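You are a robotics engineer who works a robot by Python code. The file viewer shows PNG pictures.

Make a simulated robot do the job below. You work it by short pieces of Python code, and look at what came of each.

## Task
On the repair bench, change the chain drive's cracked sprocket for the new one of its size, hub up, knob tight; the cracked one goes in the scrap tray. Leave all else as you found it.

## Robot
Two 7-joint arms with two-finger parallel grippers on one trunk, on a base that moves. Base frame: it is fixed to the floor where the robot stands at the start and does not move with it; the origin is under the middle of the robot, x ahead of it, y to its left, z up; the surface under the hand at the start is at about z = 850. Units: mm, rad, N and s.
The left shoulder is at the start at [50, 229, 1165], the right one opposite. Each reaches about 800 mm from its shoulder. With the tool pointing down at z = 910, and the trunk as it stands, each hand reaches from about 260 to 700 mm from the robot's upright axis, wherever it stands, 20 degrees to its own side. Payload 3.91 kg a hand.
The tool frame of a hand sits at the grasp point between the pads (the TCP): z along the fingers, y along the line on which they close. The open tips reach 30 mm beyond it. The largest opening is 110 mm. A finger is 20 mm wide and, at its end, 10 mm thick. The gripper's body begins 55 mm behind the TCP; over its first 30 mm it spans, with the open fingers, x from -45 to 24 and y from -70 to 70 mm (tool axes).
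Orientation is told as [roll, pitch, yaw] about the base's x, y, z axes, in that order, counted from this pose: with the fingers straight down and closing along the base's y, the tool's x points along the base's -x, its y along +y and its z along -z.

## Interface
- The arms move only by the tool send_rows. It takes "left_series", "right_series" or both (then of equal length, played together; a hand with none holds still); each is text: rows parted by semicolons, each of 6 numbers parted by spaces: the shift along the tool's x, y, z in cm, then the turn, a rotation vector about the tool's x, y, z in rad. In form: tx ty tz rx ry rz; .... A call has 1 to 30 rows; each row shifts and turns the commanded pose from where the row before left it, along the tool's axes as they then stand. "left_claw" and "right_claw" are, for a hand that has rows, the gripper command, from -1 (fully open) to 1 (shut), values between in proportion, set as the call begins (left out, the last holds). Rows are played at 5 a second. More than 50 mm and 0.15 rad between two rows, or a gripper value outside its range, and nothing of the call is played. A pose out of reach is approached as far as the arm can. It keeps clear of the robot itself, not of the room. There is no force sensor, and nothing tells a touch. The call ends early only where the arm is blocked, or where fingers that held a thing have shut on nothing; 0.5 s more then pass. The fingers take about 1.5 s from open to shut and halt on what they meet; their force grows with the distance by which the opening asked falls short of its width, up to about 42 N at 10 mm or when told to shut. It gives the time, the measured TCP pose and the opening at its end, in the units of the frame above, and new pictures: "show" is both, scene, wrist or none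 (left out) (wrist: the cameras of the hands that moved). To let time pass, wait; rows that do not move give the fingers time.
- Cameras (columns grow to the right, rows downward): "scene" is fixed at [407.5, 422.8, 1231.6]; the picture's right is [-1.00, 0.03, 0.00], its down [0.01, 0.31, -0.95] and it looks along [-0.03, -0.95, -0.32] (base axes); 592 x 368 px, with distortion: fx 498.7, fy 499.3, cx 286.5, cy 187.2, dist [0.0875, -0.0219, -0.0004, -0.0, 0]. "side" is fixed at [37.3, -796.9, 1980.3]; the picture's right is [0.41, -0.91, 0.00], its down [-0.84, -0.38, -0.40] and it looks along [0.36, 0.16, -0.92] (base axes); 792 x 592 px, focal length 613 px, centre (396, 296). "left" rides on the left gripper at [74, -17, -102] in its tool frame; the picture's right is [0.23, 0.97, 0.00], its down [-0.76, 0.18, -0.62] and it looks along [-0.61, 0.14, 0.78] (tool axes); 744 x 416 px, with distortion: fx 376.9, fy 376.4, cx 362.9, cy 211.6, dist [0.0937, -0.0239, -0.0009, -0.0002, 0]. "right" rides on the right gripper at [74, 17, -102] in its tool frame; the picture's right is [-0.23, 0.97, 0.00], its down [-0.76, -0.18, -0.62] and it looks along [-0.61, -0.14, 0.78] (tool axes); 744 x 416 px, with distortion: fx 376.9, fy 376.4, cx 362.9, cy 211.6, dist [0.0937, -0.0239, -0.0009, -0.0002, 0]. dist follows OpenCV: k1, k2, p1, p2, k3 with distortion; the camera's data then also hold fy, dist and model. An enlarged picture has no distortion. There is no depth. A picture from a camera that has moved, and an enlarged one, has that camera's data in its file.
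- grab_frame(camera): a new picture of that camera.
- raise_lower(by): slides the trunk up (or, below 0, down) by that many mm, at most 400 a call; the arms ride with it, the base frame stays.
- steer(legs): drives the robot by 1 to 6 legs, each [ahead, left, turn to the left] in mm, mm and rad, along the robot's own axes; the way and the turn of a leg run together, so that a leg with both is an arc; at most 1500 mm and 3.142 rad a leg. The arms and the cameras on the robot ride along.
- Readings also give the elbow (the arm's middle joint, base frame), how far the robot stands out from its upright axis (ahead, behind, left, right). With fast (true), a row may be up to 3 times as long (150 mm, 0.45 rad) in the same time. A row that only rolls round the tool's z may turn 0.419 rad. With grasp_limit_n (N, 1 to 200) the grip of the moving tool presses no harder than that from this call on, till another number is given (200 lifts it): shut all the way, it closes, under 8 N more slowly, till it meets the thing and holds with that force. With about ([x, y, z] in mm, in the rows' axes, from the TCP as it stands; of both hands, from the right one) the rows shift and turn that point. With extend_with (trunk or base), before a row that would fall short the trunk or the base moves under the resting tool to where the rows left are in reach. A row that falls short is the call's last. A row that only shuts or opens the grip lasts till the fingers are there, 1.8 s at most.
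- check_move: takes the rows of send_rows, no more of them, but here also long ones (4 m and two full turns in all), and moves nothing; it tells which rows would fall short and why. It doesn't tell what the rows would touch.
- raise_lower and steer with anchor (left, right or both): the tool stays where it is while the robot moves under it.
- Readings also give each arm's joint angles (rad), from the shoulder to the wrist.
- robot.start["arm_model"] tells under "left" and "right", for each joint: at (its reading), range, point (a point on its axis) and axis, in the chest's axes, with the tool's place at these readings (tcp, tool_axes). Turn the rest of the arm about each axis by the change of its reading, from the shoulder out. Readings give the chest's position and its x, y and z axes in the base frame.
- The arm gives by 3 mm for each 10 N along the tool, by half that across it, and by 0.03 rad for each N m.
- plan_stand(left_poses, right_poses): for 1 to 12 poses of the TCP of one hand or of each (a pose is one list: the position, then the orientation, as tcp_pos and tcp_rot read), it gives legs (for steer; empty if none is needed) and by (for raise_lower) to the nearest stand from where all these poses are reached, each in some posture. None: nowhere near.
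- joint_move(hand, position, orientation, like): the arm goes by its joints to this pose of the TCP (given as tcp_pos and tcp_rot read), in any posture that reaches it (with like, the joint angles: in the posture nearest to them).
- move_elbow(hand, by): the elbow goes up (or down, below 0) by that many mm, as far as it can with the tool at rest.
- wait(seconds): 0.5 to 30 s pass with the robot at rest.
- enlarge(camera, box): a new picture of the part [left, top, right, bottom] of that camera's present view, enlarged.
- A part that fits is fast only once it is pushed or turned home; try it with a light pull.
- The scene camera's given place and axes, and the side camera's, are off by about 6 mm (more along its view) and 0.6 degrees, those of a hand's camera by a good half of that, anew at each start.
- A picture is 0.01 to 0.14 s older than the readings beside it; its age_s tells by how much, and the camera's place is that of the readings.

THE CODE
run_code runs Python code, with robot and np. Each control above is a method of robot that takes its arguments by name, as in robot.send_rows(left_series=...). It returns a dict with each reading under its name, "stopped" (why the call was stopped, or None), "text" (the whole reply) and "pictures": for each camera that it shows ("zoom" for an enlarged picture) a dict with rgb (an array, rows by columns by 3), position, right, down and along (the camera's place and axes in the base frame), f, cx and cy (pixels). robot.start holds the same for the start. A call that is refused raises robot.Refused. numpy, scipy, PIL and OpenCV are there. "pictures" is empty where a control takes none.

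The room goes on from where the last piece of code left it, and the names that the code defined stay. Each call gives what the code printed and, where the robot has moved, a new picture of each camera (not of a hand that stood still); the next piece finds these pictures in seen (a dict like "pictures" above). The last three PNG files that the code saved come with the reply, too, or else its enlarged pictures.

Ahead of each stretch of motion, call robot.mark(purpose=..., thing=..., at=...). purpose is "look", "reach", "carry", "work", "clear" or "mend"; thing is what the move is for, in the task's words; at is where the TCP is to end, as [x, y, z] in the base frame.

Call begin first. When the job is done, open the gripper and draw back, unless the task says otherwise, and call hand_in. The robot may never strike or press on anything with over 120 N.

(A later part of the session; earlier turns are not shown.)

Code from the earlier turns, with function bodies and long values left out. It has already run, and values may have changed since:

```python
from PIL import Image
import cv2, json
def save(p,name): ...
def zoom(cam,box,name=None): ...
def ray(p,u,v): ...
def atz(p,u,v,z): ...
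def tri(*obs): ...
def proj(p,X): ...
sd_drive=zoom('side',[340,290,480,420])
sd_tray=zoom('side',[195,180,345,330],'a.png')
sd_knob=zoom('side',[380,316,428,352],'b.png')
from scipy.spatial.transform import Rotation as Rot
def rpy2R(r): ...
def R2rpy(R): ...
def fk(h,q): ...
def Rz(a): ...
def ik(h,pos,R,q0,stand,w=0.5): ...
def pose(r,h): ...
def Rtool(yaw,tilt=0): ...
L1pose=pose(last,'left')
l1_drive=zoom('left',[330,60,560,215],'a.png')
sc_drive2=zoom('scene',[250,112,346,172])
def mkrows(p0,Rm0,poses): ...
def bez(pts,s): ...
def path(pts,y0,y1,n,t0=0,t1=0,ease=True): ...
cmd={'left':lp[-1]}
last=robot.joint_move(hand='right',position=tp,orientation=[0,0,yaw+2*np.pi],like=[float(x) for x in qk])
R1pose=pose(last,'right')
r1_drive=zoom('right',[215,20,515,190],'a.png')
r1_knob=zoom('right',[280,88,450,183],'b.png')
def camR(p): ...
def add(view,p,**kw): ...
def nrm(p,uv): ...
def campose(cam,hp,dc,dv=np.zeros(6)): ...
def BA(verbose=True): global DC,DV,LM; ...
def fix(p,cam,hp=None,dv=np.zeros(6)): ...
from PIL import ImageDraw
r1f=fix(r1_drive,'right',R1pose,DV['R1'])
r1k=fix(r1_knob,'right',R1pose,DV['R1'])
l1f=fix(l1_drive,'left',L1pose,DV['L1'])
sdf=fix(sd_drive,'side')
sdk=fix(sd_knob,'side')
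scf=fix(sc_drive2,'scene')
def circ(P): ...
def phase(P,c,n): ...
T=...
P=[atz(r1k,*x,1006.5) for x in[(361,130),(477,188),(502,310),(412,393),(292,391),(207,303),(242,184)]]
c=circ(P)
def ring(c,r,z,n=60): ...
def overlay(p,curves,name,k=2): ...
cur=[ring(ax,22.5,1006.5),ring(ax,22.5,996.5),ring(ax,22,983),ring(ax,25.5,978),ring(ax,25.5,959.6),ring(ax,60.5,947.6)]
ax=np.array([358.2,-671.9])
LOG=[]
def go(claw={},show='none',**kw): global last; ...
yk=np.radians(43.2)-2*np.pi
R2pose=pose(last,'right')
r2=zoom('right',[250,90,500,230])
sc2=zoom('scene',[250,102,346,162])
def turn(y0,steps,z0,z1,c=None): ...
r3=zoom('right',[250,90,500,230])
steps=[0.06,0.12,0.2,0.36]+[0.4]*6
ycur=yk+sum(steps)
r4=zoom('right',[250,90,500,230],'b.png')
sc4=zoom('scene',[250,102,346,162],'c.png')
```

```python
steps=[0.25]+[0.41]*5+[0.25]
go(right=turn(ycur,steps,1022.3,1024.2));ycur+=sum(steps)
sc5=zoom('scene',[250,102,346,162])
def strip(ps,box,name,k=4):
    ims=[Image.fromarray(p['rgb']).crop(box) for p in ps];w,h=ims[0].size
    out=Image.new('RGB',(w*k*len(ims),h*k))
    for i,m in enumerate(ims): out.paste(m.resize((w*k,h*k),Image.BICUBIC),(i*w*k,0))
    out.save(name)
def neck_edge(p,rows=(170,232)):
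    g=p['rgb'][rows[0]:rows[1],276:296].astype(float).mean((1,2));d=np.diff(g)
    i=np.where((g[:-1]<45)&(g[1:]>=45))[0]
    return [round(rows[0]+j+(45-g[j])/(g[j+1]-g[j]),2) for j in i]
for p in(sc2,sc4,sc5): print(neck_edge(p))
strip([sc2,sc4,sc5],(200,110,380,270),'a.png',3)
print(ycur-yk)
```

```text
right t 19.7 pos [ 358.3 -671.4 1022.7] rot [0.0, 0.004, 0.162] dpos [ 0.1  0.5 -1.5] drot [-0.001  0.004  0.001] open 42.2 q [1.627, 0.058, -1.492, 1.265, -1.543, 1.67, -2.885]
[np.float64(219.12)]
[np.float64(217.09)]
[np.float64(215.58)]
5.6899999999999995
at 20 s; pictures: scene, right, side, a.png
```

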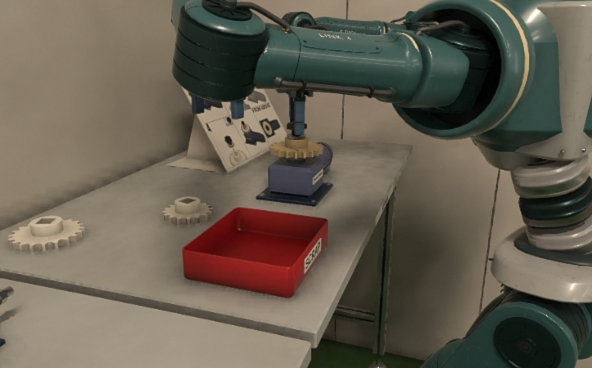

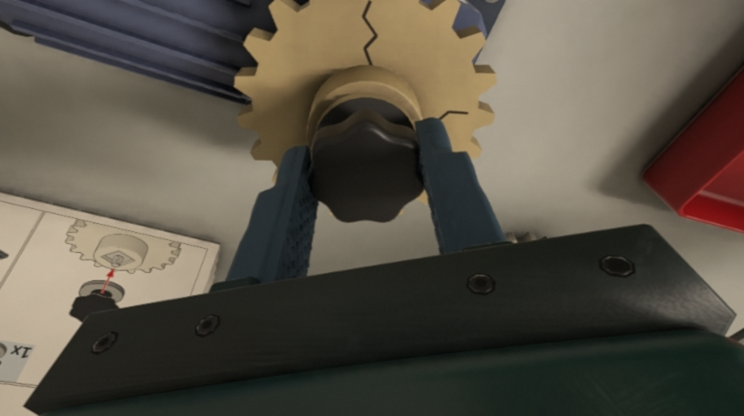

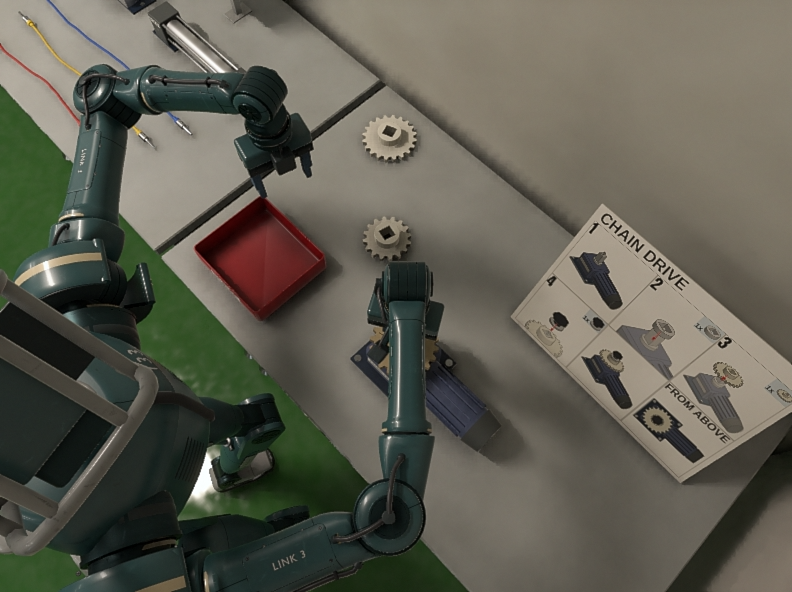

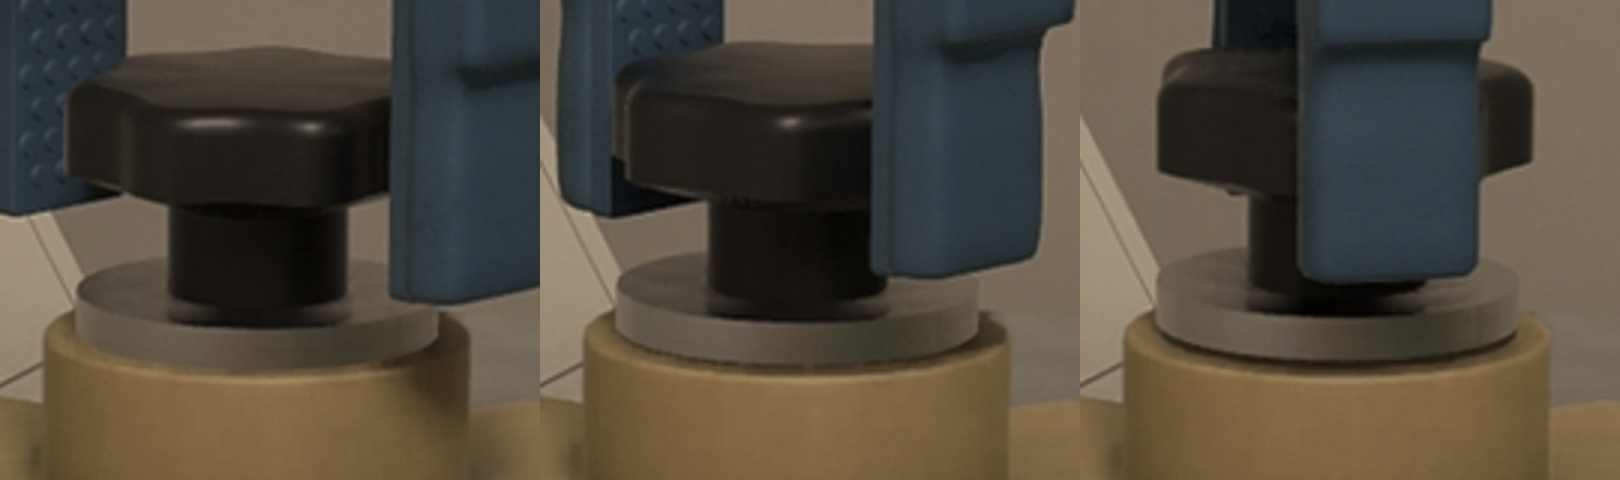

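```python
PITCH=1.5; total=5.69
def stroke(a,n=15):
    w=np.array([0.6]+[1.]*(n-2)+[0.6]);return list(a*w/w.sum())
A=13*np.pi/7
zk=lambda tot:1021+PITCH*tot/(2*np.pi)
robot.mark(purpose='work',thing='knob',at=[358.2,-671.9,1024])
go(right=[cmd['right']]+turn(ycur,stroke(-A),cmd['right'][0][2],zk(total)),claw={'right':57});ycur-=A
assert not last['stopped']
go(right=[cmd['right']],claw={'right':0})
r6=zoom('right',[250,90,500,230]);sc6=zoom('scene',[250,102,346,162])
ps=turn(ycur,stroke(A),zk(total)+1.2,zk(total+A)+2)
go(right=ps);ycur+=A;total+=A
r7=zoom('right',[250,90,500,230],'b.png');sc7=zoom('scene',[250,102,346,162])
for p in(sc5,sc6,sc7): print(neck_edge(p))
strip([sc5,sc6,sc7],(200,110,380,270),'a.png',3)
```

```text
right t 23.6 pos [ 358.7 -672.1 1024.1] rot [-0.004, -0.001, 0.608] dpos [ 0.5   -0.2    1.742] drot [-0.003 -0.003 -0.002] open 57.2 q [1.688, 0.061, -1.581, 1.265, -1.461, 1.6, 2.948]
right t 24.6 pos [ 357.8 -672.2 1022.1] rot [-0.002, -0.001, 0.608] dpos [-0.4   -0.3   -0.258] drot [-0.001 -0.002 -0.002] open 42.1 q [1.688, 0.059, -1.581, 1.265, -1.459, 1.602, 2.948]
right t 28.0 pos [ 357.5 -672.1 1024.2] rot [0.0, 0.002, 0.167] dpos [-0.7   -0.2   -1.551] drot [-0.     0.002  0.006] open 42.1 q [1.627, 0.056, -1.489, 1.262, -1.543, 1.672, -2.89]
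[np.float64(215.58)]
[np.float64(215.4)]
[np.float64(211.71)]
at 28 s; pictures: scene, side, b.png, a.png
```

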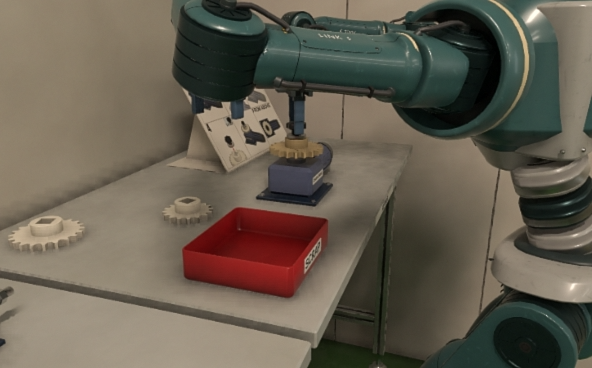

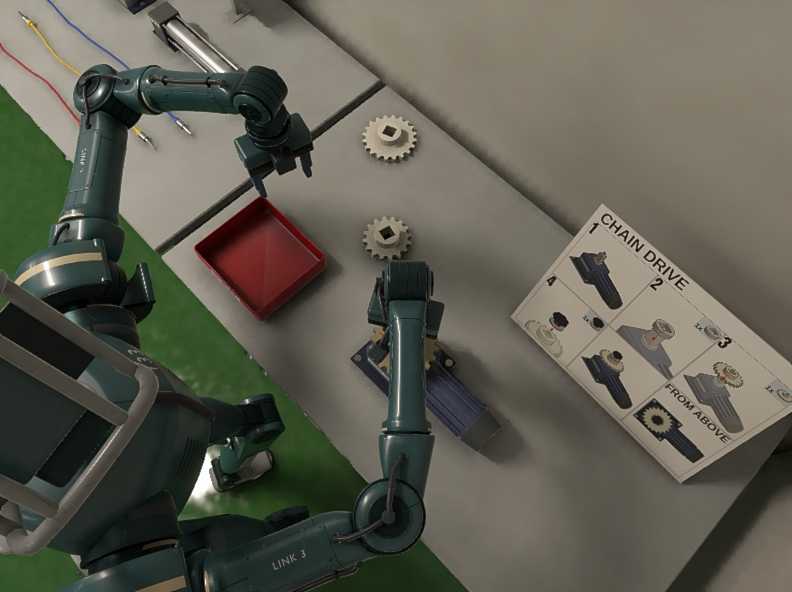

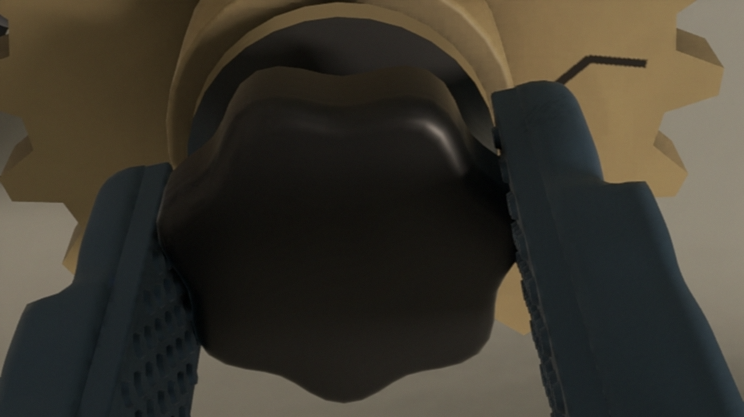

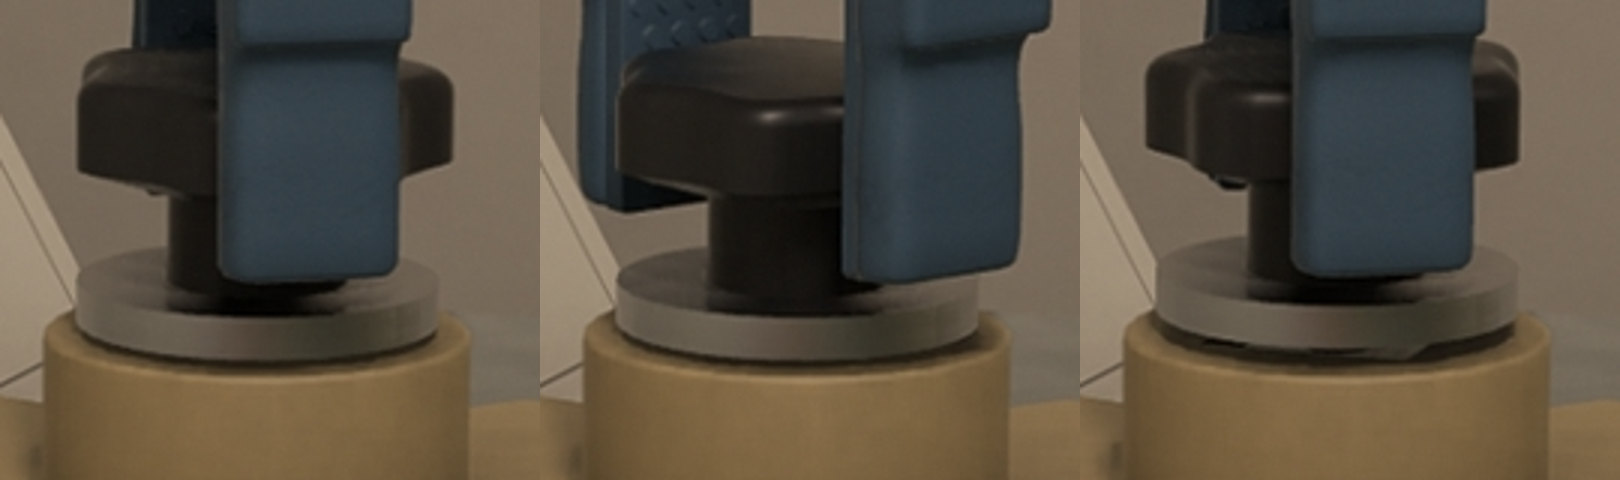

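```python
def rise():
    p=zoom('scene',[250,102,346,162]);e=neck_edge(p)
    return (219.12-e[0])*0.371,p
go(right=[cmd['right']]+turn(ycur,stroke(-A),cmd['right'][0][2],zk(total)),claw={'right':57});ycur-=A
assert not last['stopped']
sc8o=zoom('scene',[250,102,346,162]);r8o=zoom('right',[250,60,500,200])
go(right=[cmd['right']],claw={'right':0})
r8=zoom('right',[250,60,500,200]);r8w=zoom('right',[200,0,560,200]);sc8=zoom('scene',[250,102,346,162]);GRIP3=(total,ycur,cmd['right'])
pics=[sc8]
for part in range(3):
    a=A/3
    go(right=turn(ycur,[a/5]*5,zk(total)+(1.5 if part==0 else 2),zk(total+a)+2));ycur+=a;total+=a
    h,p=rise();pics.append(p);print('turns',total/2/np.pi,'rise',h,'thread',PITCH*total/2/np.pi)
    if h>PITCH*total/2/np.pi+0.5: break
r9=zoom('right',[250,60,500,200],'b.png')
strip(pics,(200,110,380,270),'a.png',2)
```

```text
right t 31.9 pos [ 357.1 -672.2 1026.3] rot [-0.004, 0.001, 0.61] dpos [-1.1   -0.3    2.549] drot [-0.004 -0.001  0.   ] open 57.2 q [1.695, 0.061, -1.58, 1.267, -1.456, 1.606, 2.946]
right t 33.2 pos [ 357.9 -671.3 1024.3] rot [-0.001, 0.001, 0.607] dpos [-0.3    0.6    0.549] drot [-0.001  0.    -0.003] open 42.1 q [1.693, 0.059, -1.58, 1.265, -1.454, 1.607, 2.946]
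right t 34.6 pos [ 358.4 -671.4 1024.8] rot [-0.001, 0.001, 2.555] dpos [ 0.2    0.5   -1.416] drot [ 0.    -0.001  0.001] open 42.1 q [1.663, 0.061, -1.532, 1.267, -1.496, 1.639, 1.004]
turns 2.143686864288123 rise 3.2796400000000014 thread 3.2155302964321844
right t 36.1 pos [ 357.5 -671.8 1027.1] rot [-0.002, 0.0, -1.78] dpos [-0.7   0.1   0.42] drot [0.    0.002 0.004] open 42.1 q [1.642, 0.056, -1.503, 1.262, -1.522, 1.663, -0.946]
turns 2.4532106738119324 rise 3.747099999999998 thread 3.6798160107178983
right t 37.5 pos [ 357.1 -672.1 1027.6] rot [0.001, 0.002, 0.167] dpos [-1.1   -0.2    0.456] drot [0.001 0.002 0.006] open 42.1 q [1.63, 0.056, -1.484, 1.264, -1.541, 1.679, -2.892]
turns 2.7627344833357417 rise 4.229400000000002 thread 4.144101725003613
at 37 s; pictures: scene, right, side, b.png, a.png
```

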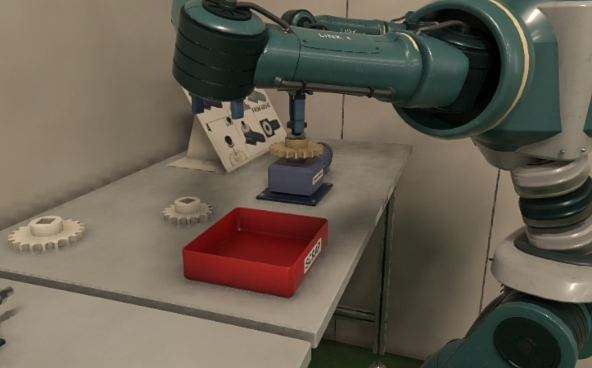

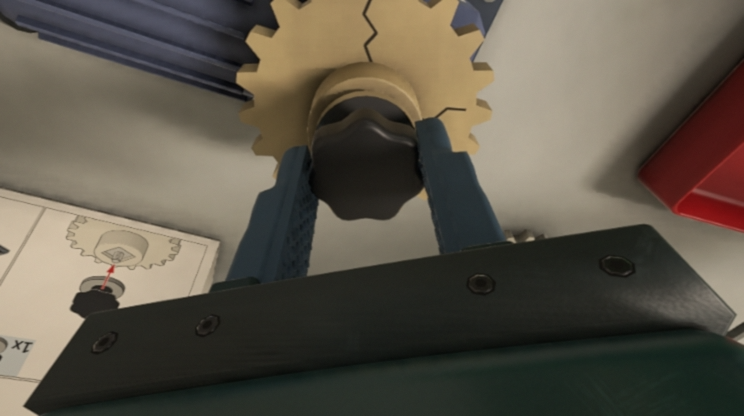

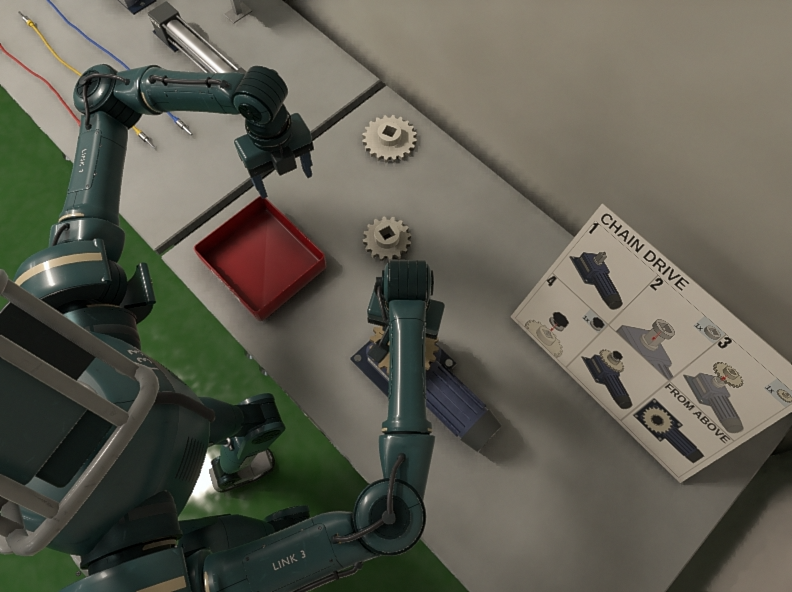

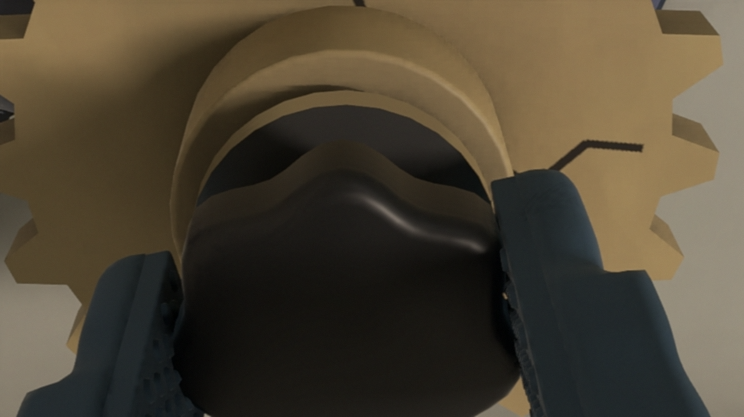

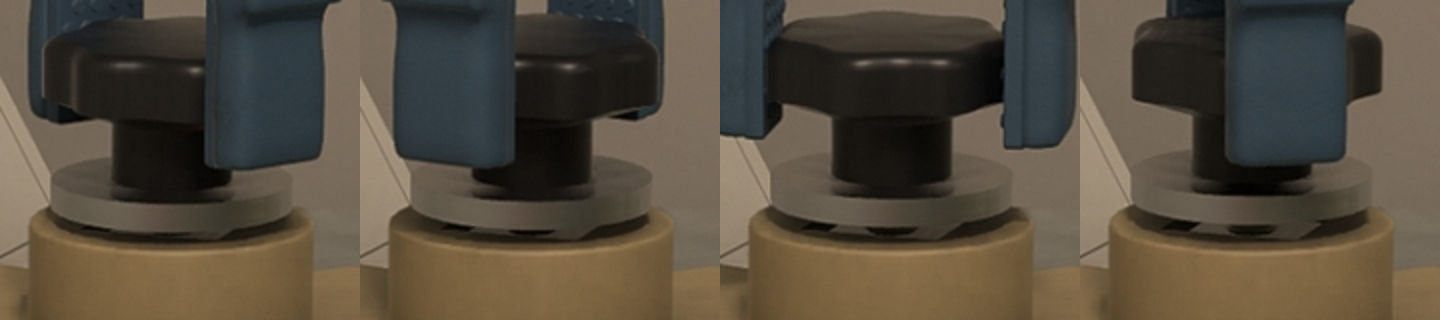

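```python
I=(np.zeros(3),np.eye(3))
def washer_edge(p):
    g=p['rgb'][:,335:355].astype(float).mean(1)[:,0];d=np.diff(cv2.GaussianBlur(g.reshape(-1,1),(1,5),1).ravel())
    j=np.argmin(d[:140]);return j+0.5-p['cy']
for n,p in dict(r2=r2,r3=r3,r4=r4,r6=r6,r7=r7,r8o=r8o,r8=r8,r9=r9).items(): print(n,round(washer_edge(p),1))
def fkw(r,h):
    a,b,_=fk(h,r[h+'_joint angles']);C_=np.array(r['chest axes']).T;return C_@a+np.array(r['chest position'])
for r in LOG: print(r['clock'],fkw(r,'right'),r['right_tcp_pos'],r['chest position'])
strip([sc6,sc8o,sc8],(200,110,380,270),'a.png',3)
```

```text
r2 -340.0
r3 -340.0
r4 -340.0
r6 -345.0
r7 -345.0
r8o -345.8
r8 -345.8
r9 -345.8
14.2 [ 358.898 -672.612 1021.542] [359.0, -671.8, 1019.9] [-13.1, -359.6, 1165.3]
15.3 [ 357.969 -672.956 1022.022] [356.8, -671.6, 1022.3] [-13.2, -359.6, 1165.3]
18.0 [ 358.686 -671.705 1023.04 ] [358.4, -671.7, 1022.3] [-13.2, -359.4, 1165.3]
19.7 [ 357.926 -672.945 1023.492] [358.3, -671.4, 1022.7] [-13.4, -359.4, 1165.3]
23.6 [ 359.379 -673.282 1023.262] [358.7, -672.1, 1024.1] [-13.2, -359.6, 1165.3]
24.6 [ 358.929 -671.944 1023.241] [357.8, -672.2, 1022.1] [-13.4, -359.4, 1165.2]
28.0 [ 358.582 -672.623 1024.077] [357.5, -672.1, 1024.2] [-13.2, -359.5, 1165.2]
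31.9 [ 358.528 -672.884 1026.528] [357.1, -672.2, 1026.3] [-13.2, -359.6, 1165.3]
33.2 [ 358.16  -672.046 1025.815] [357.9, -671.3, 1024.3] [-13.5, -359.6, 1165.3]
34.6 [ 358.495 -671.642 1026.839] [358.4, -671.4, 1024.8] [-13.0, -359.1, 1165.3]
36.1 [ 358.053 -670.983 1026.568] [357.5, -671.8, 1027.1] [-13.5, -359.0, 1165.3]
37.5 [ 357.649 -671.698 1026.971] [357.1, -672.1, 1027.6] [-13.4, -359.2, 1165.3]
at 37 s; pictures: a.png
```

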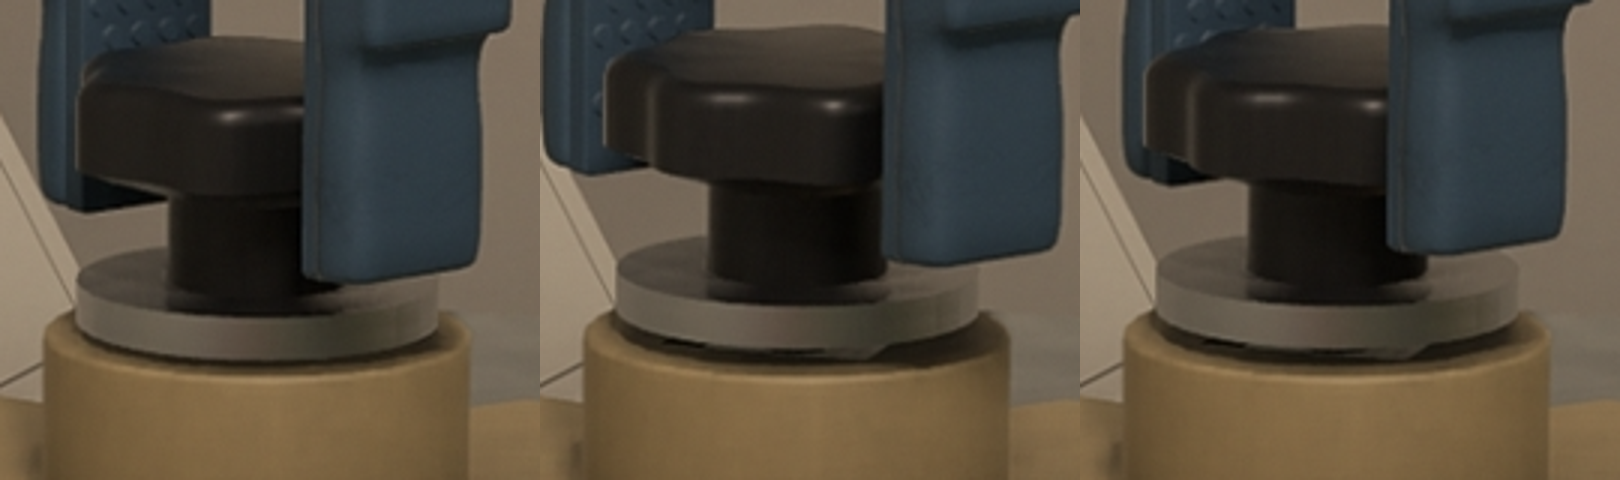

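```python
cmd['right']=(cmd['right'][0]+np.array([0,0,1.5]),cmd['right'][1])
go(right=[cmd['right']]+turn(ycur,stroke(-A),cmd['right'][0][2],zk(total)),claw={'right':57});ycur-=A
assert not last['stopped']
print(fkw(last,'right'),rise()[0])
go(right=[cmd['right']],claw={'right':0})
r10=zoom('right',[250,90,500,230]);sc10=zoom('scene',[250,102,346,162]);GRIP4=(total,ycur,cmd['right']);print(washer_edge(r10))
pics=[sc10];REF=[]
for part in range(3):
    a=A/3
    go(right=turn(ycur,[a/5]*5,zk(total)+(1.5 if part==0 else 2),zk(total+a)+2));ycur+=a;total+=a
    h,p=rise();pics.append(p);print('turns',total/2/np.pi,'rise',h,'thread',PITCH*total/2/np.pi,fkw(last,'right'))
    REF.append((total,ycur,zoom('right',[200,0,560,200]),p))
    if h>PITCH*total/2/np.pi+0.5: break
r11=zoom('right',[250,90,500,230],'b.png');print(washer_edge(r11))
strip(pics,(200,110,380,270),'a.png',2)
```

```text
right t 41.4 pos [ 358.5 -672.  1027.3] rot [-0.002, -0.001, 0.608] dpos [ 0.3   -0.1    2.156] drot [-0.001 -0.002 -0.002] open 57.2 q [1.693, 0.059, -1.578, 1.262, -1.456, 1.607, 2.944]
[ 359.09  -672.236 1026.455] 4.270209999999997
right t 42.4 pos [ 359.2 -670.8 1025.2] rot [0.0, -0.001, 0.608] dpos [1.    1.1   0.056] drot [ 0.001 -0.001 -0.002] open 41.9 q [1.693, 0.061, -1.578, 1.264, -1.454, 1.609, 2.944]
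-347.0
right t 44.1 pos [ 358.8 -670.8 1025.7] rot [-0.001, -0.004, 2.552] dpos [ 0.6    1.1   -1.908] drot [ 0.003  0.003 -0.002] open 41.9 q [1.663, 0.059, -1.531, 1.264, -1.494, 1.644, 1.004]
turns 3.072258292859551 rise 4.678310000000005 thread 4.608387439289326 [ 357.956 -671.273 1027.352]
right t 45.4 pos [ 357.3 -672.3 1027.9] rot [-0.002, -0.002, -1.787] dpos [-0.9   -0.4   -0.173] drot [-0.002  0.002 -0.003] open 41.9 q [1.644, 0.058, -1.503, 1.264, -1.524, 1.665, -0.937]
turns 3.3817821023833603 rise 5.186580000000006 thread 5.072673153575041 [ 357.724 -672.174 1027.406]
right t 46.9 pos [ 357.5 -672.1 1028.4] rot [-0.001, 0.0, 0.171] dpos [-0.7   -0.2   -0.137] drot [-0.001 -0.     0.01 ] open 41.9 q [1.632, 0.056, -1.482, 1.262, -1.541, 1.677, -2.896]
turns 3.69130591190717 rise 5.594680000000005 thread 5.536958867860754 [ 358.553 -671.71  1028.534]
-347.0
at 47 s; pictures: scene, side, b.png, a.png
```

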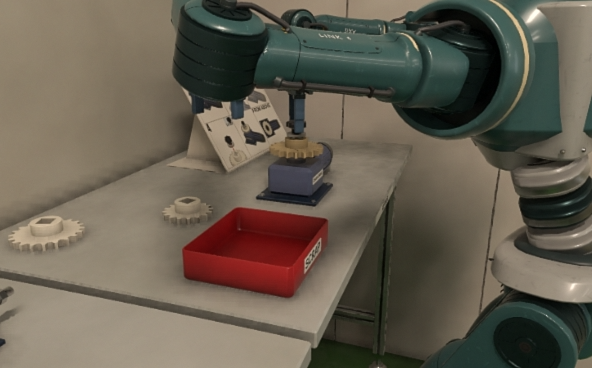

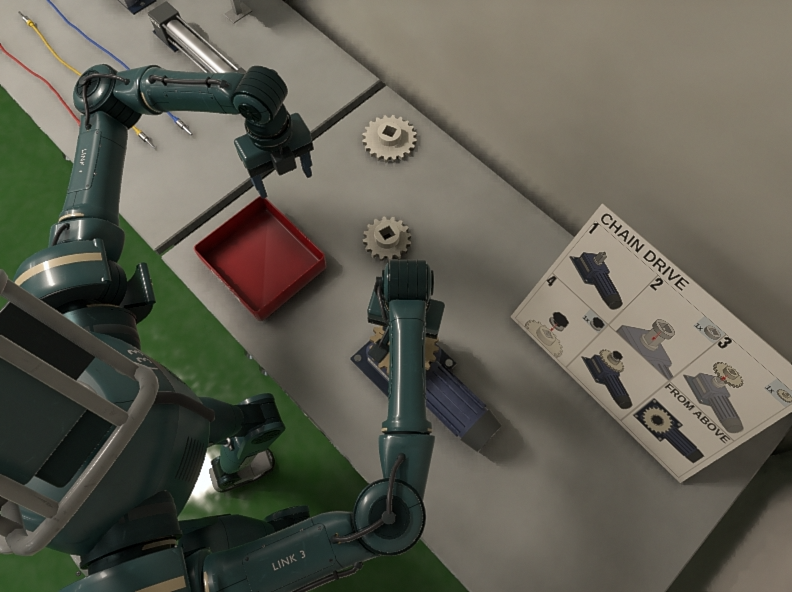

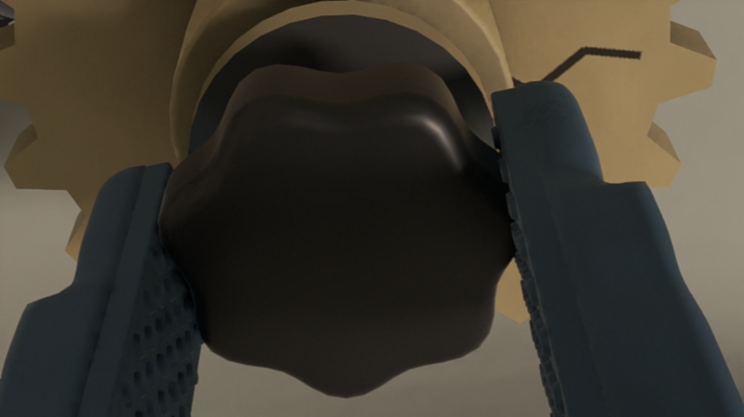

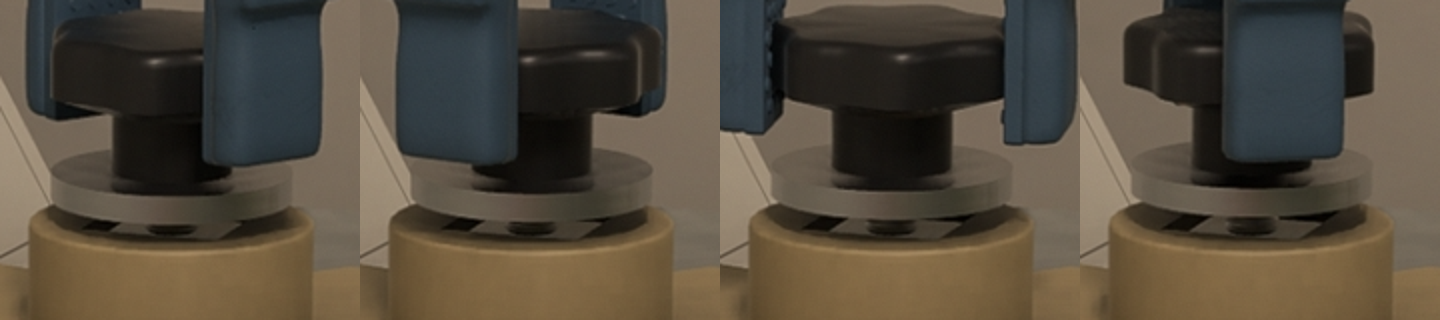

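```python
def unscrew_stroke(parts=2,pull=2.8):
    global ycur,total,GRIP,REF,rg
    go(right=[cmd['right']]+turn(ycur,stroke(-A),cmd['right'][0][2],zk(total)-0.5),claw={'right':57});ycur-=A
    assert not last['stopped']
    print(fkw(last,'right'),rise()[0])
    go(right=[cmd['right']],claw={'right':0})
    rg=zoom('right',[250,90,500,230]);s0=zoom('scene',[250,102,346,162]);GRIP=(total,ycur,cmd['right']);print(washer_edge(rg))
    pics=[s0];REF=[(total,ycur,zoom('right',[200,0,560,200]),s0)];free=False
    for part in range(parts):
        a=A/parts;n=int(np.ceil(a/0.418))
        go(right=turn(ycur,[a/n]*n,zk(total)-0.5+(1.5 if part==0 else pull),zk(total+a)-0.5+pull));ycur+=a;total+=a
        h,p=rise();pics.append(p);print('turns',total/2/np.pi,'rise',h,'thread',PITCH*total/2/np.pi,fkw(last,'right'))
        REF.append((total,ycur,zoom('right',[200,0,560,200]),p))
        if h>PITCH*total/2/np.pi+0.5: free=True;break
    r_=zoom('right',[250,90,500,230],'b.png');print(washer_edge(r_))
    strip(pics,(200,100,380,260),'a.png',3)
    return free
print(unscrew_stroke())
```

```text
right t 50.7 pos [ 359.4 -672.3 1027. ] rot [-0.002, 0.001, 0.609] dpos [ 1.2   -0.4    0.963] drot [-0.002 -0.    -0.001] open 57.2 q [1.696, 0.059, -1.581, 1.262, -1.452, 1.606, 2.943]
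[ 358.898 -672.203 1026.869] 5.654040000000004
right t 51.8 pos [ 357.7 -671.7 1027.4] rot [0.003, 0.001, 0.612] dpos [-0.5    0.2    1.363] drot [0.002 0.003 0.002] open 42.1 q [1.696, 0.058, -1.58, 1.26, -1.449, 1.607, 2.941]
-345.0
right t 53.7 pos [ 358.7 -672.5 1029.7] rot [0.001, 0.0, -2.756] dpos [ 0.5   -0.6    0.167] drot [-0.001 -0.     0.   ] open 42.1 q [1.656, 0.058, -1.511, 1.26, -1.508, 1.658, 0.028]
turns 4.1555916261928845 rise 8.748180000000005 thread 6.233387439289326 [ 357.555 -672.875 1030.376]
-345.0
True
at 54 s; pictures: scene, right, side, b.png, a.png
```

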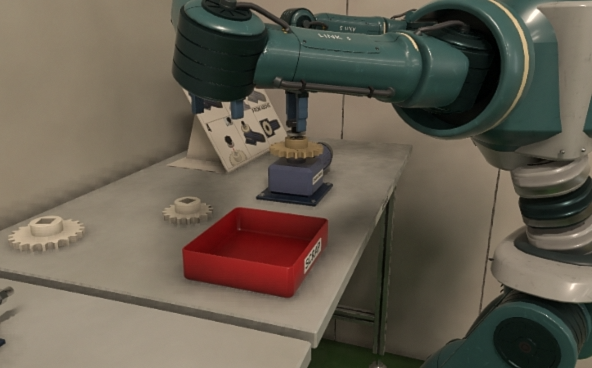

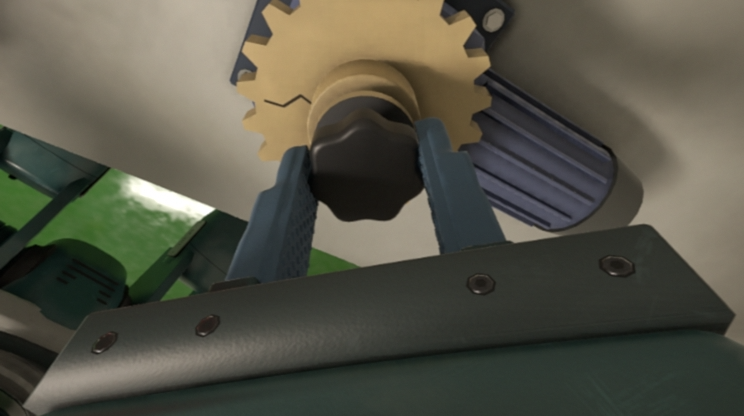

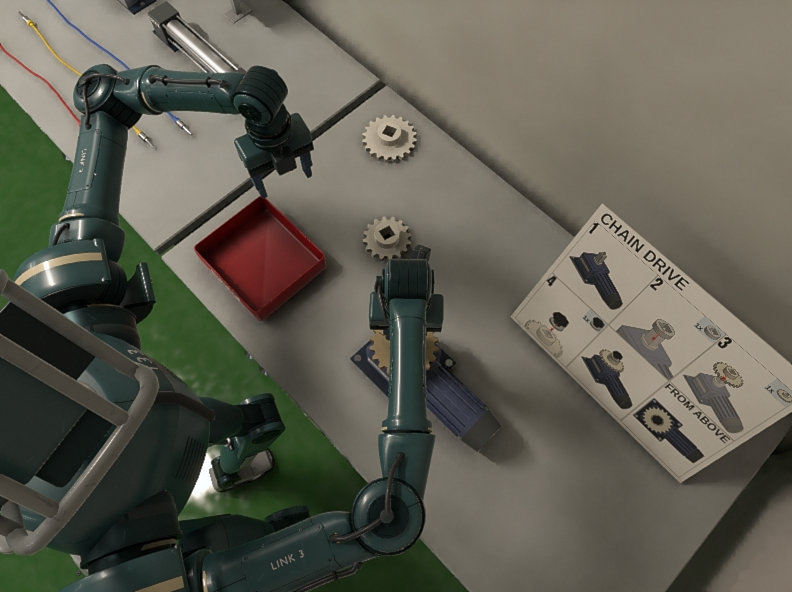

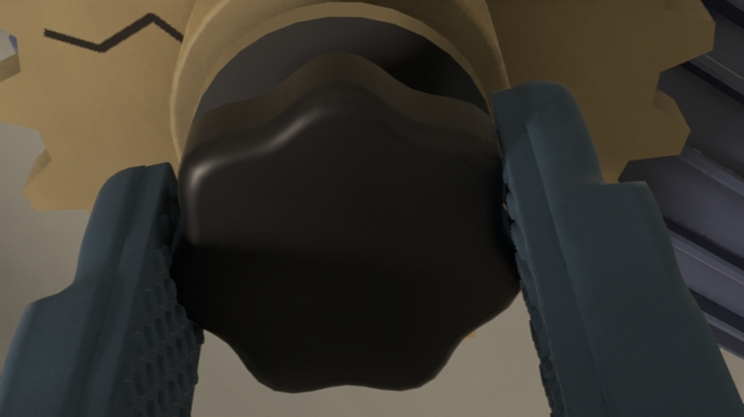

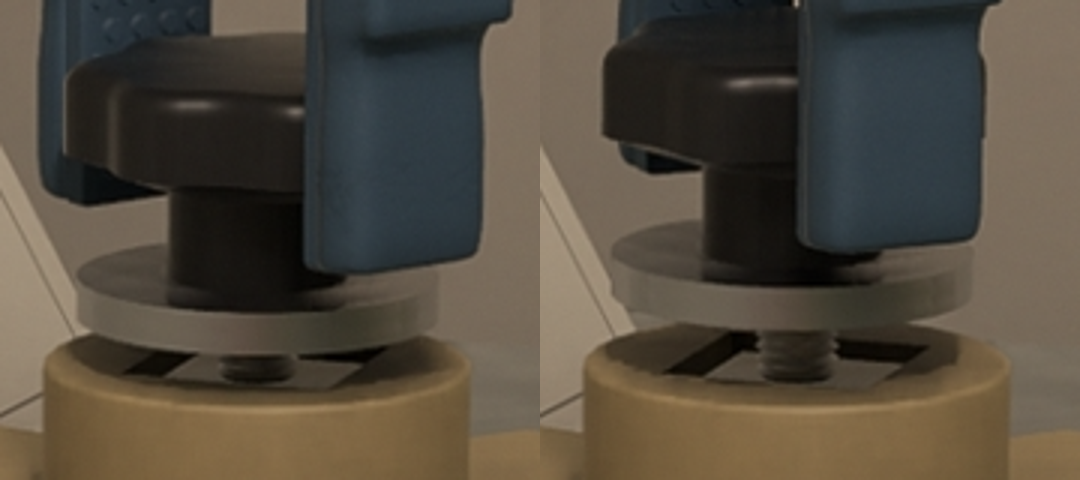

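```python
KFREE=(total,ycur,cmd['right'],fkw(last,'right'))
park=np.array([245,-905,1075.])
robot.mark(purpose='carry',thing='knob',at=list(map(float,park)))
ps=[(np.array([*ax,z]),Rtool(ycur+d)) for z,d in((1033,0.05),(1039,0.15),(1048,0.29))]
ps+=path([ps[-1][0],(*ax,1085),(320,-750,1078),park],ycur+0.29,ycur+0.29+1.3,9)
go(right=ps);ycur+=1.59
sd_sh=zoom('side',[368,313,442,368],'a.png');sc_sh=zoom('scene',[250,112,346,172],'b.png')
r_=zoom('right',[250,90,500,230]);print(washer_edge(r_))
```

```text
right t 56.5 pos [ 247.4 -905.6 1074.6] rot [-0.006, 0.004, -1.162] dpos [ 2.4 -0.6 -0.4] drot [0.001 0.007 0.004] open 42.1 q [1.695, 0.504, -1.445, 1.152, -1.545, 1.791, -2.114]
-345.0
at 56 s; pictures: scene, right, side, a.png, b.png
```

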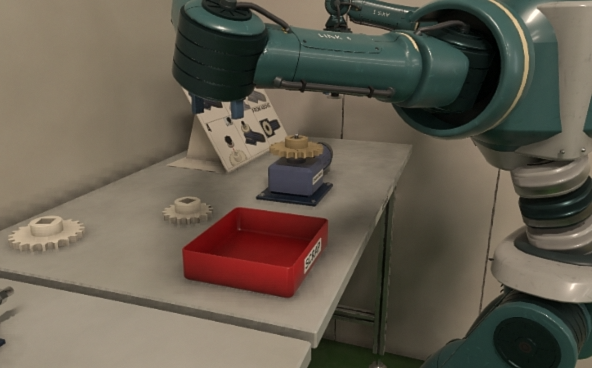

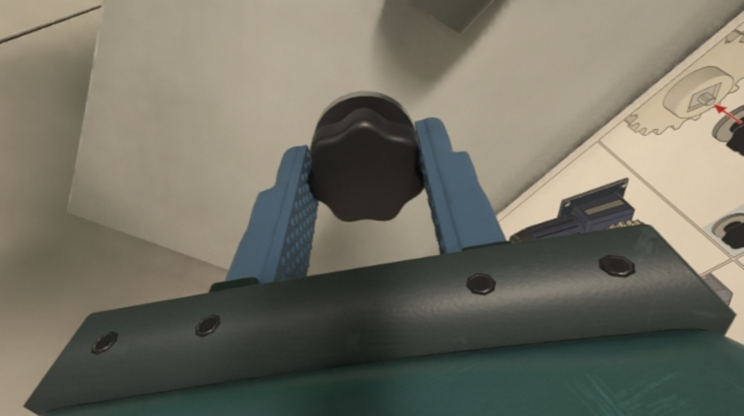

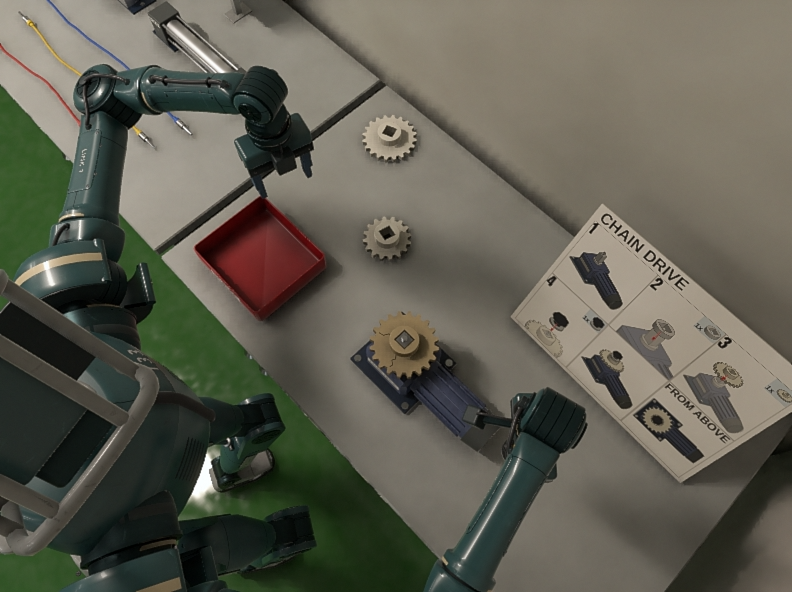

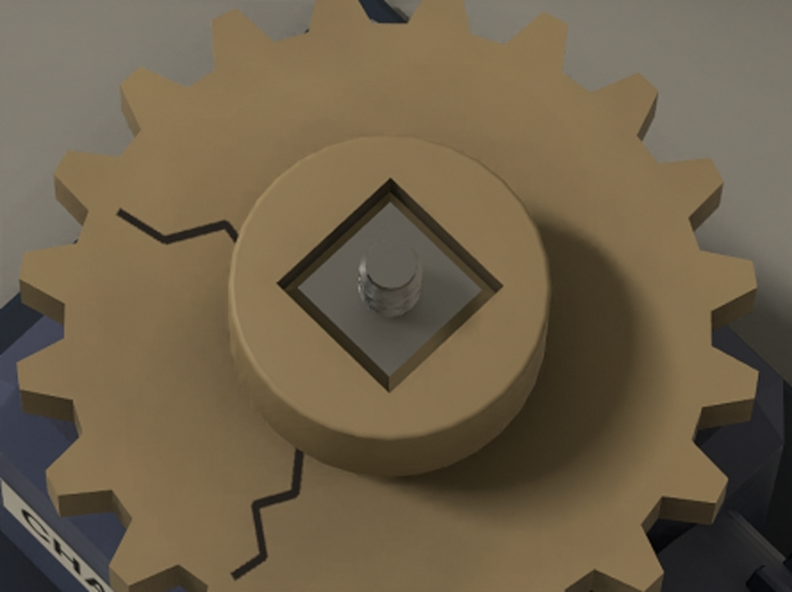

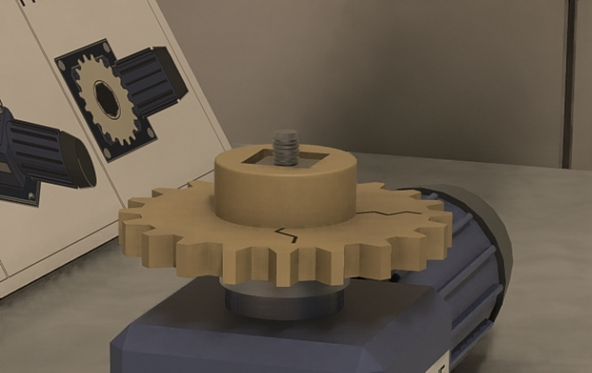

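```python
def sq(P):
    P=np.array(P);d=np.roll(P,-1,0)-P;a=np.arctan2(d[:,1],d[:,0])
    return P.mean(0),np.linalg.norm(d,axis=1),round(float(np.degrees(np.angle(np.exp(4j*a).mean())/4)),2)
f_=fix(sd_sh,'side')
print('bore',sq([atz(f_,*u,979) for u in[(391,178),(503,286),(389,393),(276,283)]]))
print('new',sq([LM['n%d'%i] for i in(1,2,3,4)]))
ft=fix(sd_tray,'side');TR=[atz(ft,*u,899) for u in[(362,64),(610,296),(340,524)]];print(TR,(TR[0]+TR[2])/2)
def est(h): return (2*fkw(last,h)+np.array(last[h+'_tcp_pos']))/3
print(np.mean([fkw(r,'left') for r in LOG],0),np.mean([r['left_tcp_pos'] for r in LOG],0))
cmd['left']=(np.array([499.5,-380.9,1111.3]),cmd['left'][1])
robot.mark(purpose='reach',thing='cracked sprocket',at=[358.2,-671.9,993])
yl=-2.5
ps=path([cmd['left'][0],(420,-560,1110),(*ax,1100),(*ax,1045)],-2.2,yl,9,ease=False)+[(np.array([*ax,z]),Rtool(yl)) for z in(1022,1003,993)]
go(left=ps)
L4pose=pose(last,'left');print(fkw(last,'left'))
l4=zoom('left',[230,70,500,220],'a.png');sc12=zoom('scene',[250,112,346,172],'b.png')
```

```text
bore (array([ 358.005, -671.935,  979.   ]), array([25.629, 25.743, 25.807, 25.796]), -21.29)
new (array([ 816.258, -432.577,  880.852]), array([25.491, 25.639, 25.59 , 25.761]), -0.76)
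[array([ 544.723, -268.262,  899.   ]), array([ 478.124, -446.851,  899.   ]), array([ 315.742, -385.238,  899.   ])] [ 430.233 -326.75   899.   ]
[ 500.048 -381.271 1112.04 ] [ 499.4   -381.095 1111.686]
Traceback (most recent call last):
  File "code26", line 14, in <module>
    go(left=ps)
    ~~^^^^^^^^^
  File "code17", line 13, in go
    last=robot.send_rows(**a)
Refused: row 1 steps farther than a row can; nothing moved
at 56 s; pictures: scene, side
```

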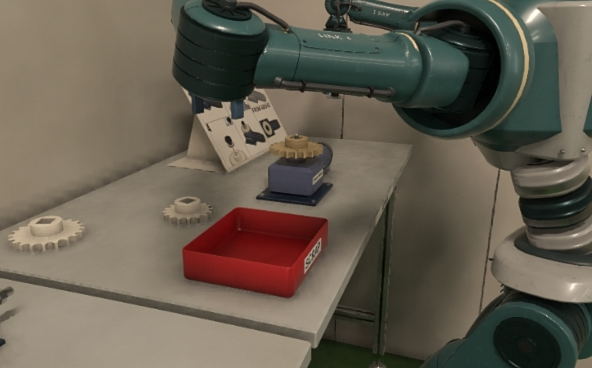

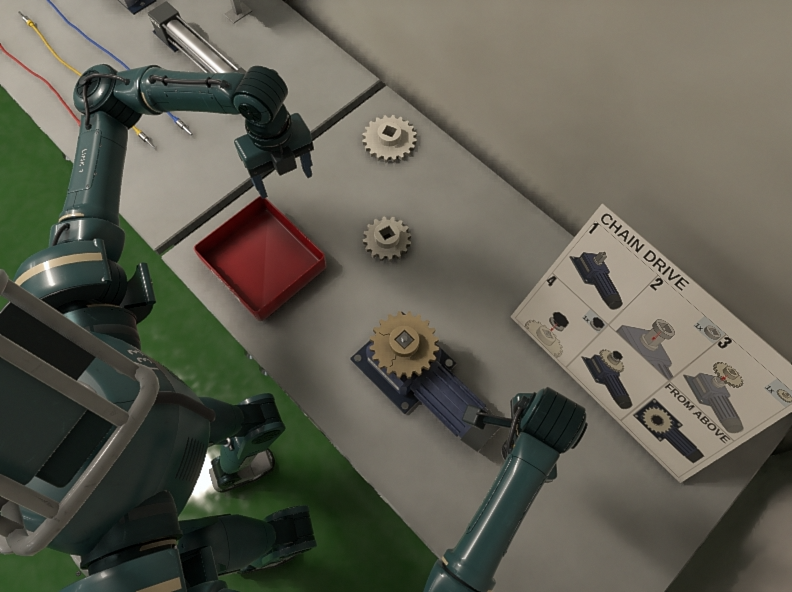

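```python
def path(pts,y0,y1,n=None,t0=0,t1=0,vmax=44,w0=0.5,w1=0.4,rot_end=1.0,rot_start=0.0):
    S_=np.linspace(0,1,400);B=np.array([bez(pts,s) for s in S_]);L=np.r_[0,np.cumsum(np.linalg.norm(np.diff(B,axis=0),axis=1))]
    m=max(n or 2,int(np.ceil(np.hypot(y1-y0,t1-t0)/0.145/(rot_end-rot_start))))
    while True:
        w=np.ones(m)
        if m>=4: w[0]=w0;w[1]=(1+w0)/2;w[-1]=w1;w[-2]=(1+w1)/2
        if L[-1]/w.sum()<=vmax: break
        m+=1
    cs=np.cumsum(w)/w.sum();out=[]
    for i,c_ in enumerate(cs):
        s=np.clip(((i+1)/m-rot_start)/(rot_end-rot_start),0,1)
        out.append((bez(pts,np.interp(c_*L[-1],L,S_)),Rtool(y0+(y1-y0)*s,t0+(t1-t0)*s)))
    return out
ps=path([cmd['left'][0],(420,-560,1110),(*ax,1100),(*ax,1045)],-2.2,yl,w1=0.7)+[(np.array([*ax,z]),Rtool(yl)) for z in(1022,1003,993)]
go(left=ps)
L4pose=pose(last,'left');print(fkw(last,'left'))
l4=zoom('left',[230,70,500,220],'a.png');sc12=zoom('scene',[250,112,346,172],'b.png')
```

```text
left t 59.5 pos [ 358.5 -671.1  991.7] rot [-0.003, 0.0, -2.5] dpos [ 0.3  0.8 -1.3] drot [ 0.002  0.002 -0.   ] open 74.0 q [1.62, 0.344, -1.585, 1.515, 1.621, -1.576, -0.536]
[ 357.242 -671.686  991.913]
at 59 s; pictures: scene, left, side, a.png, b.png
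```

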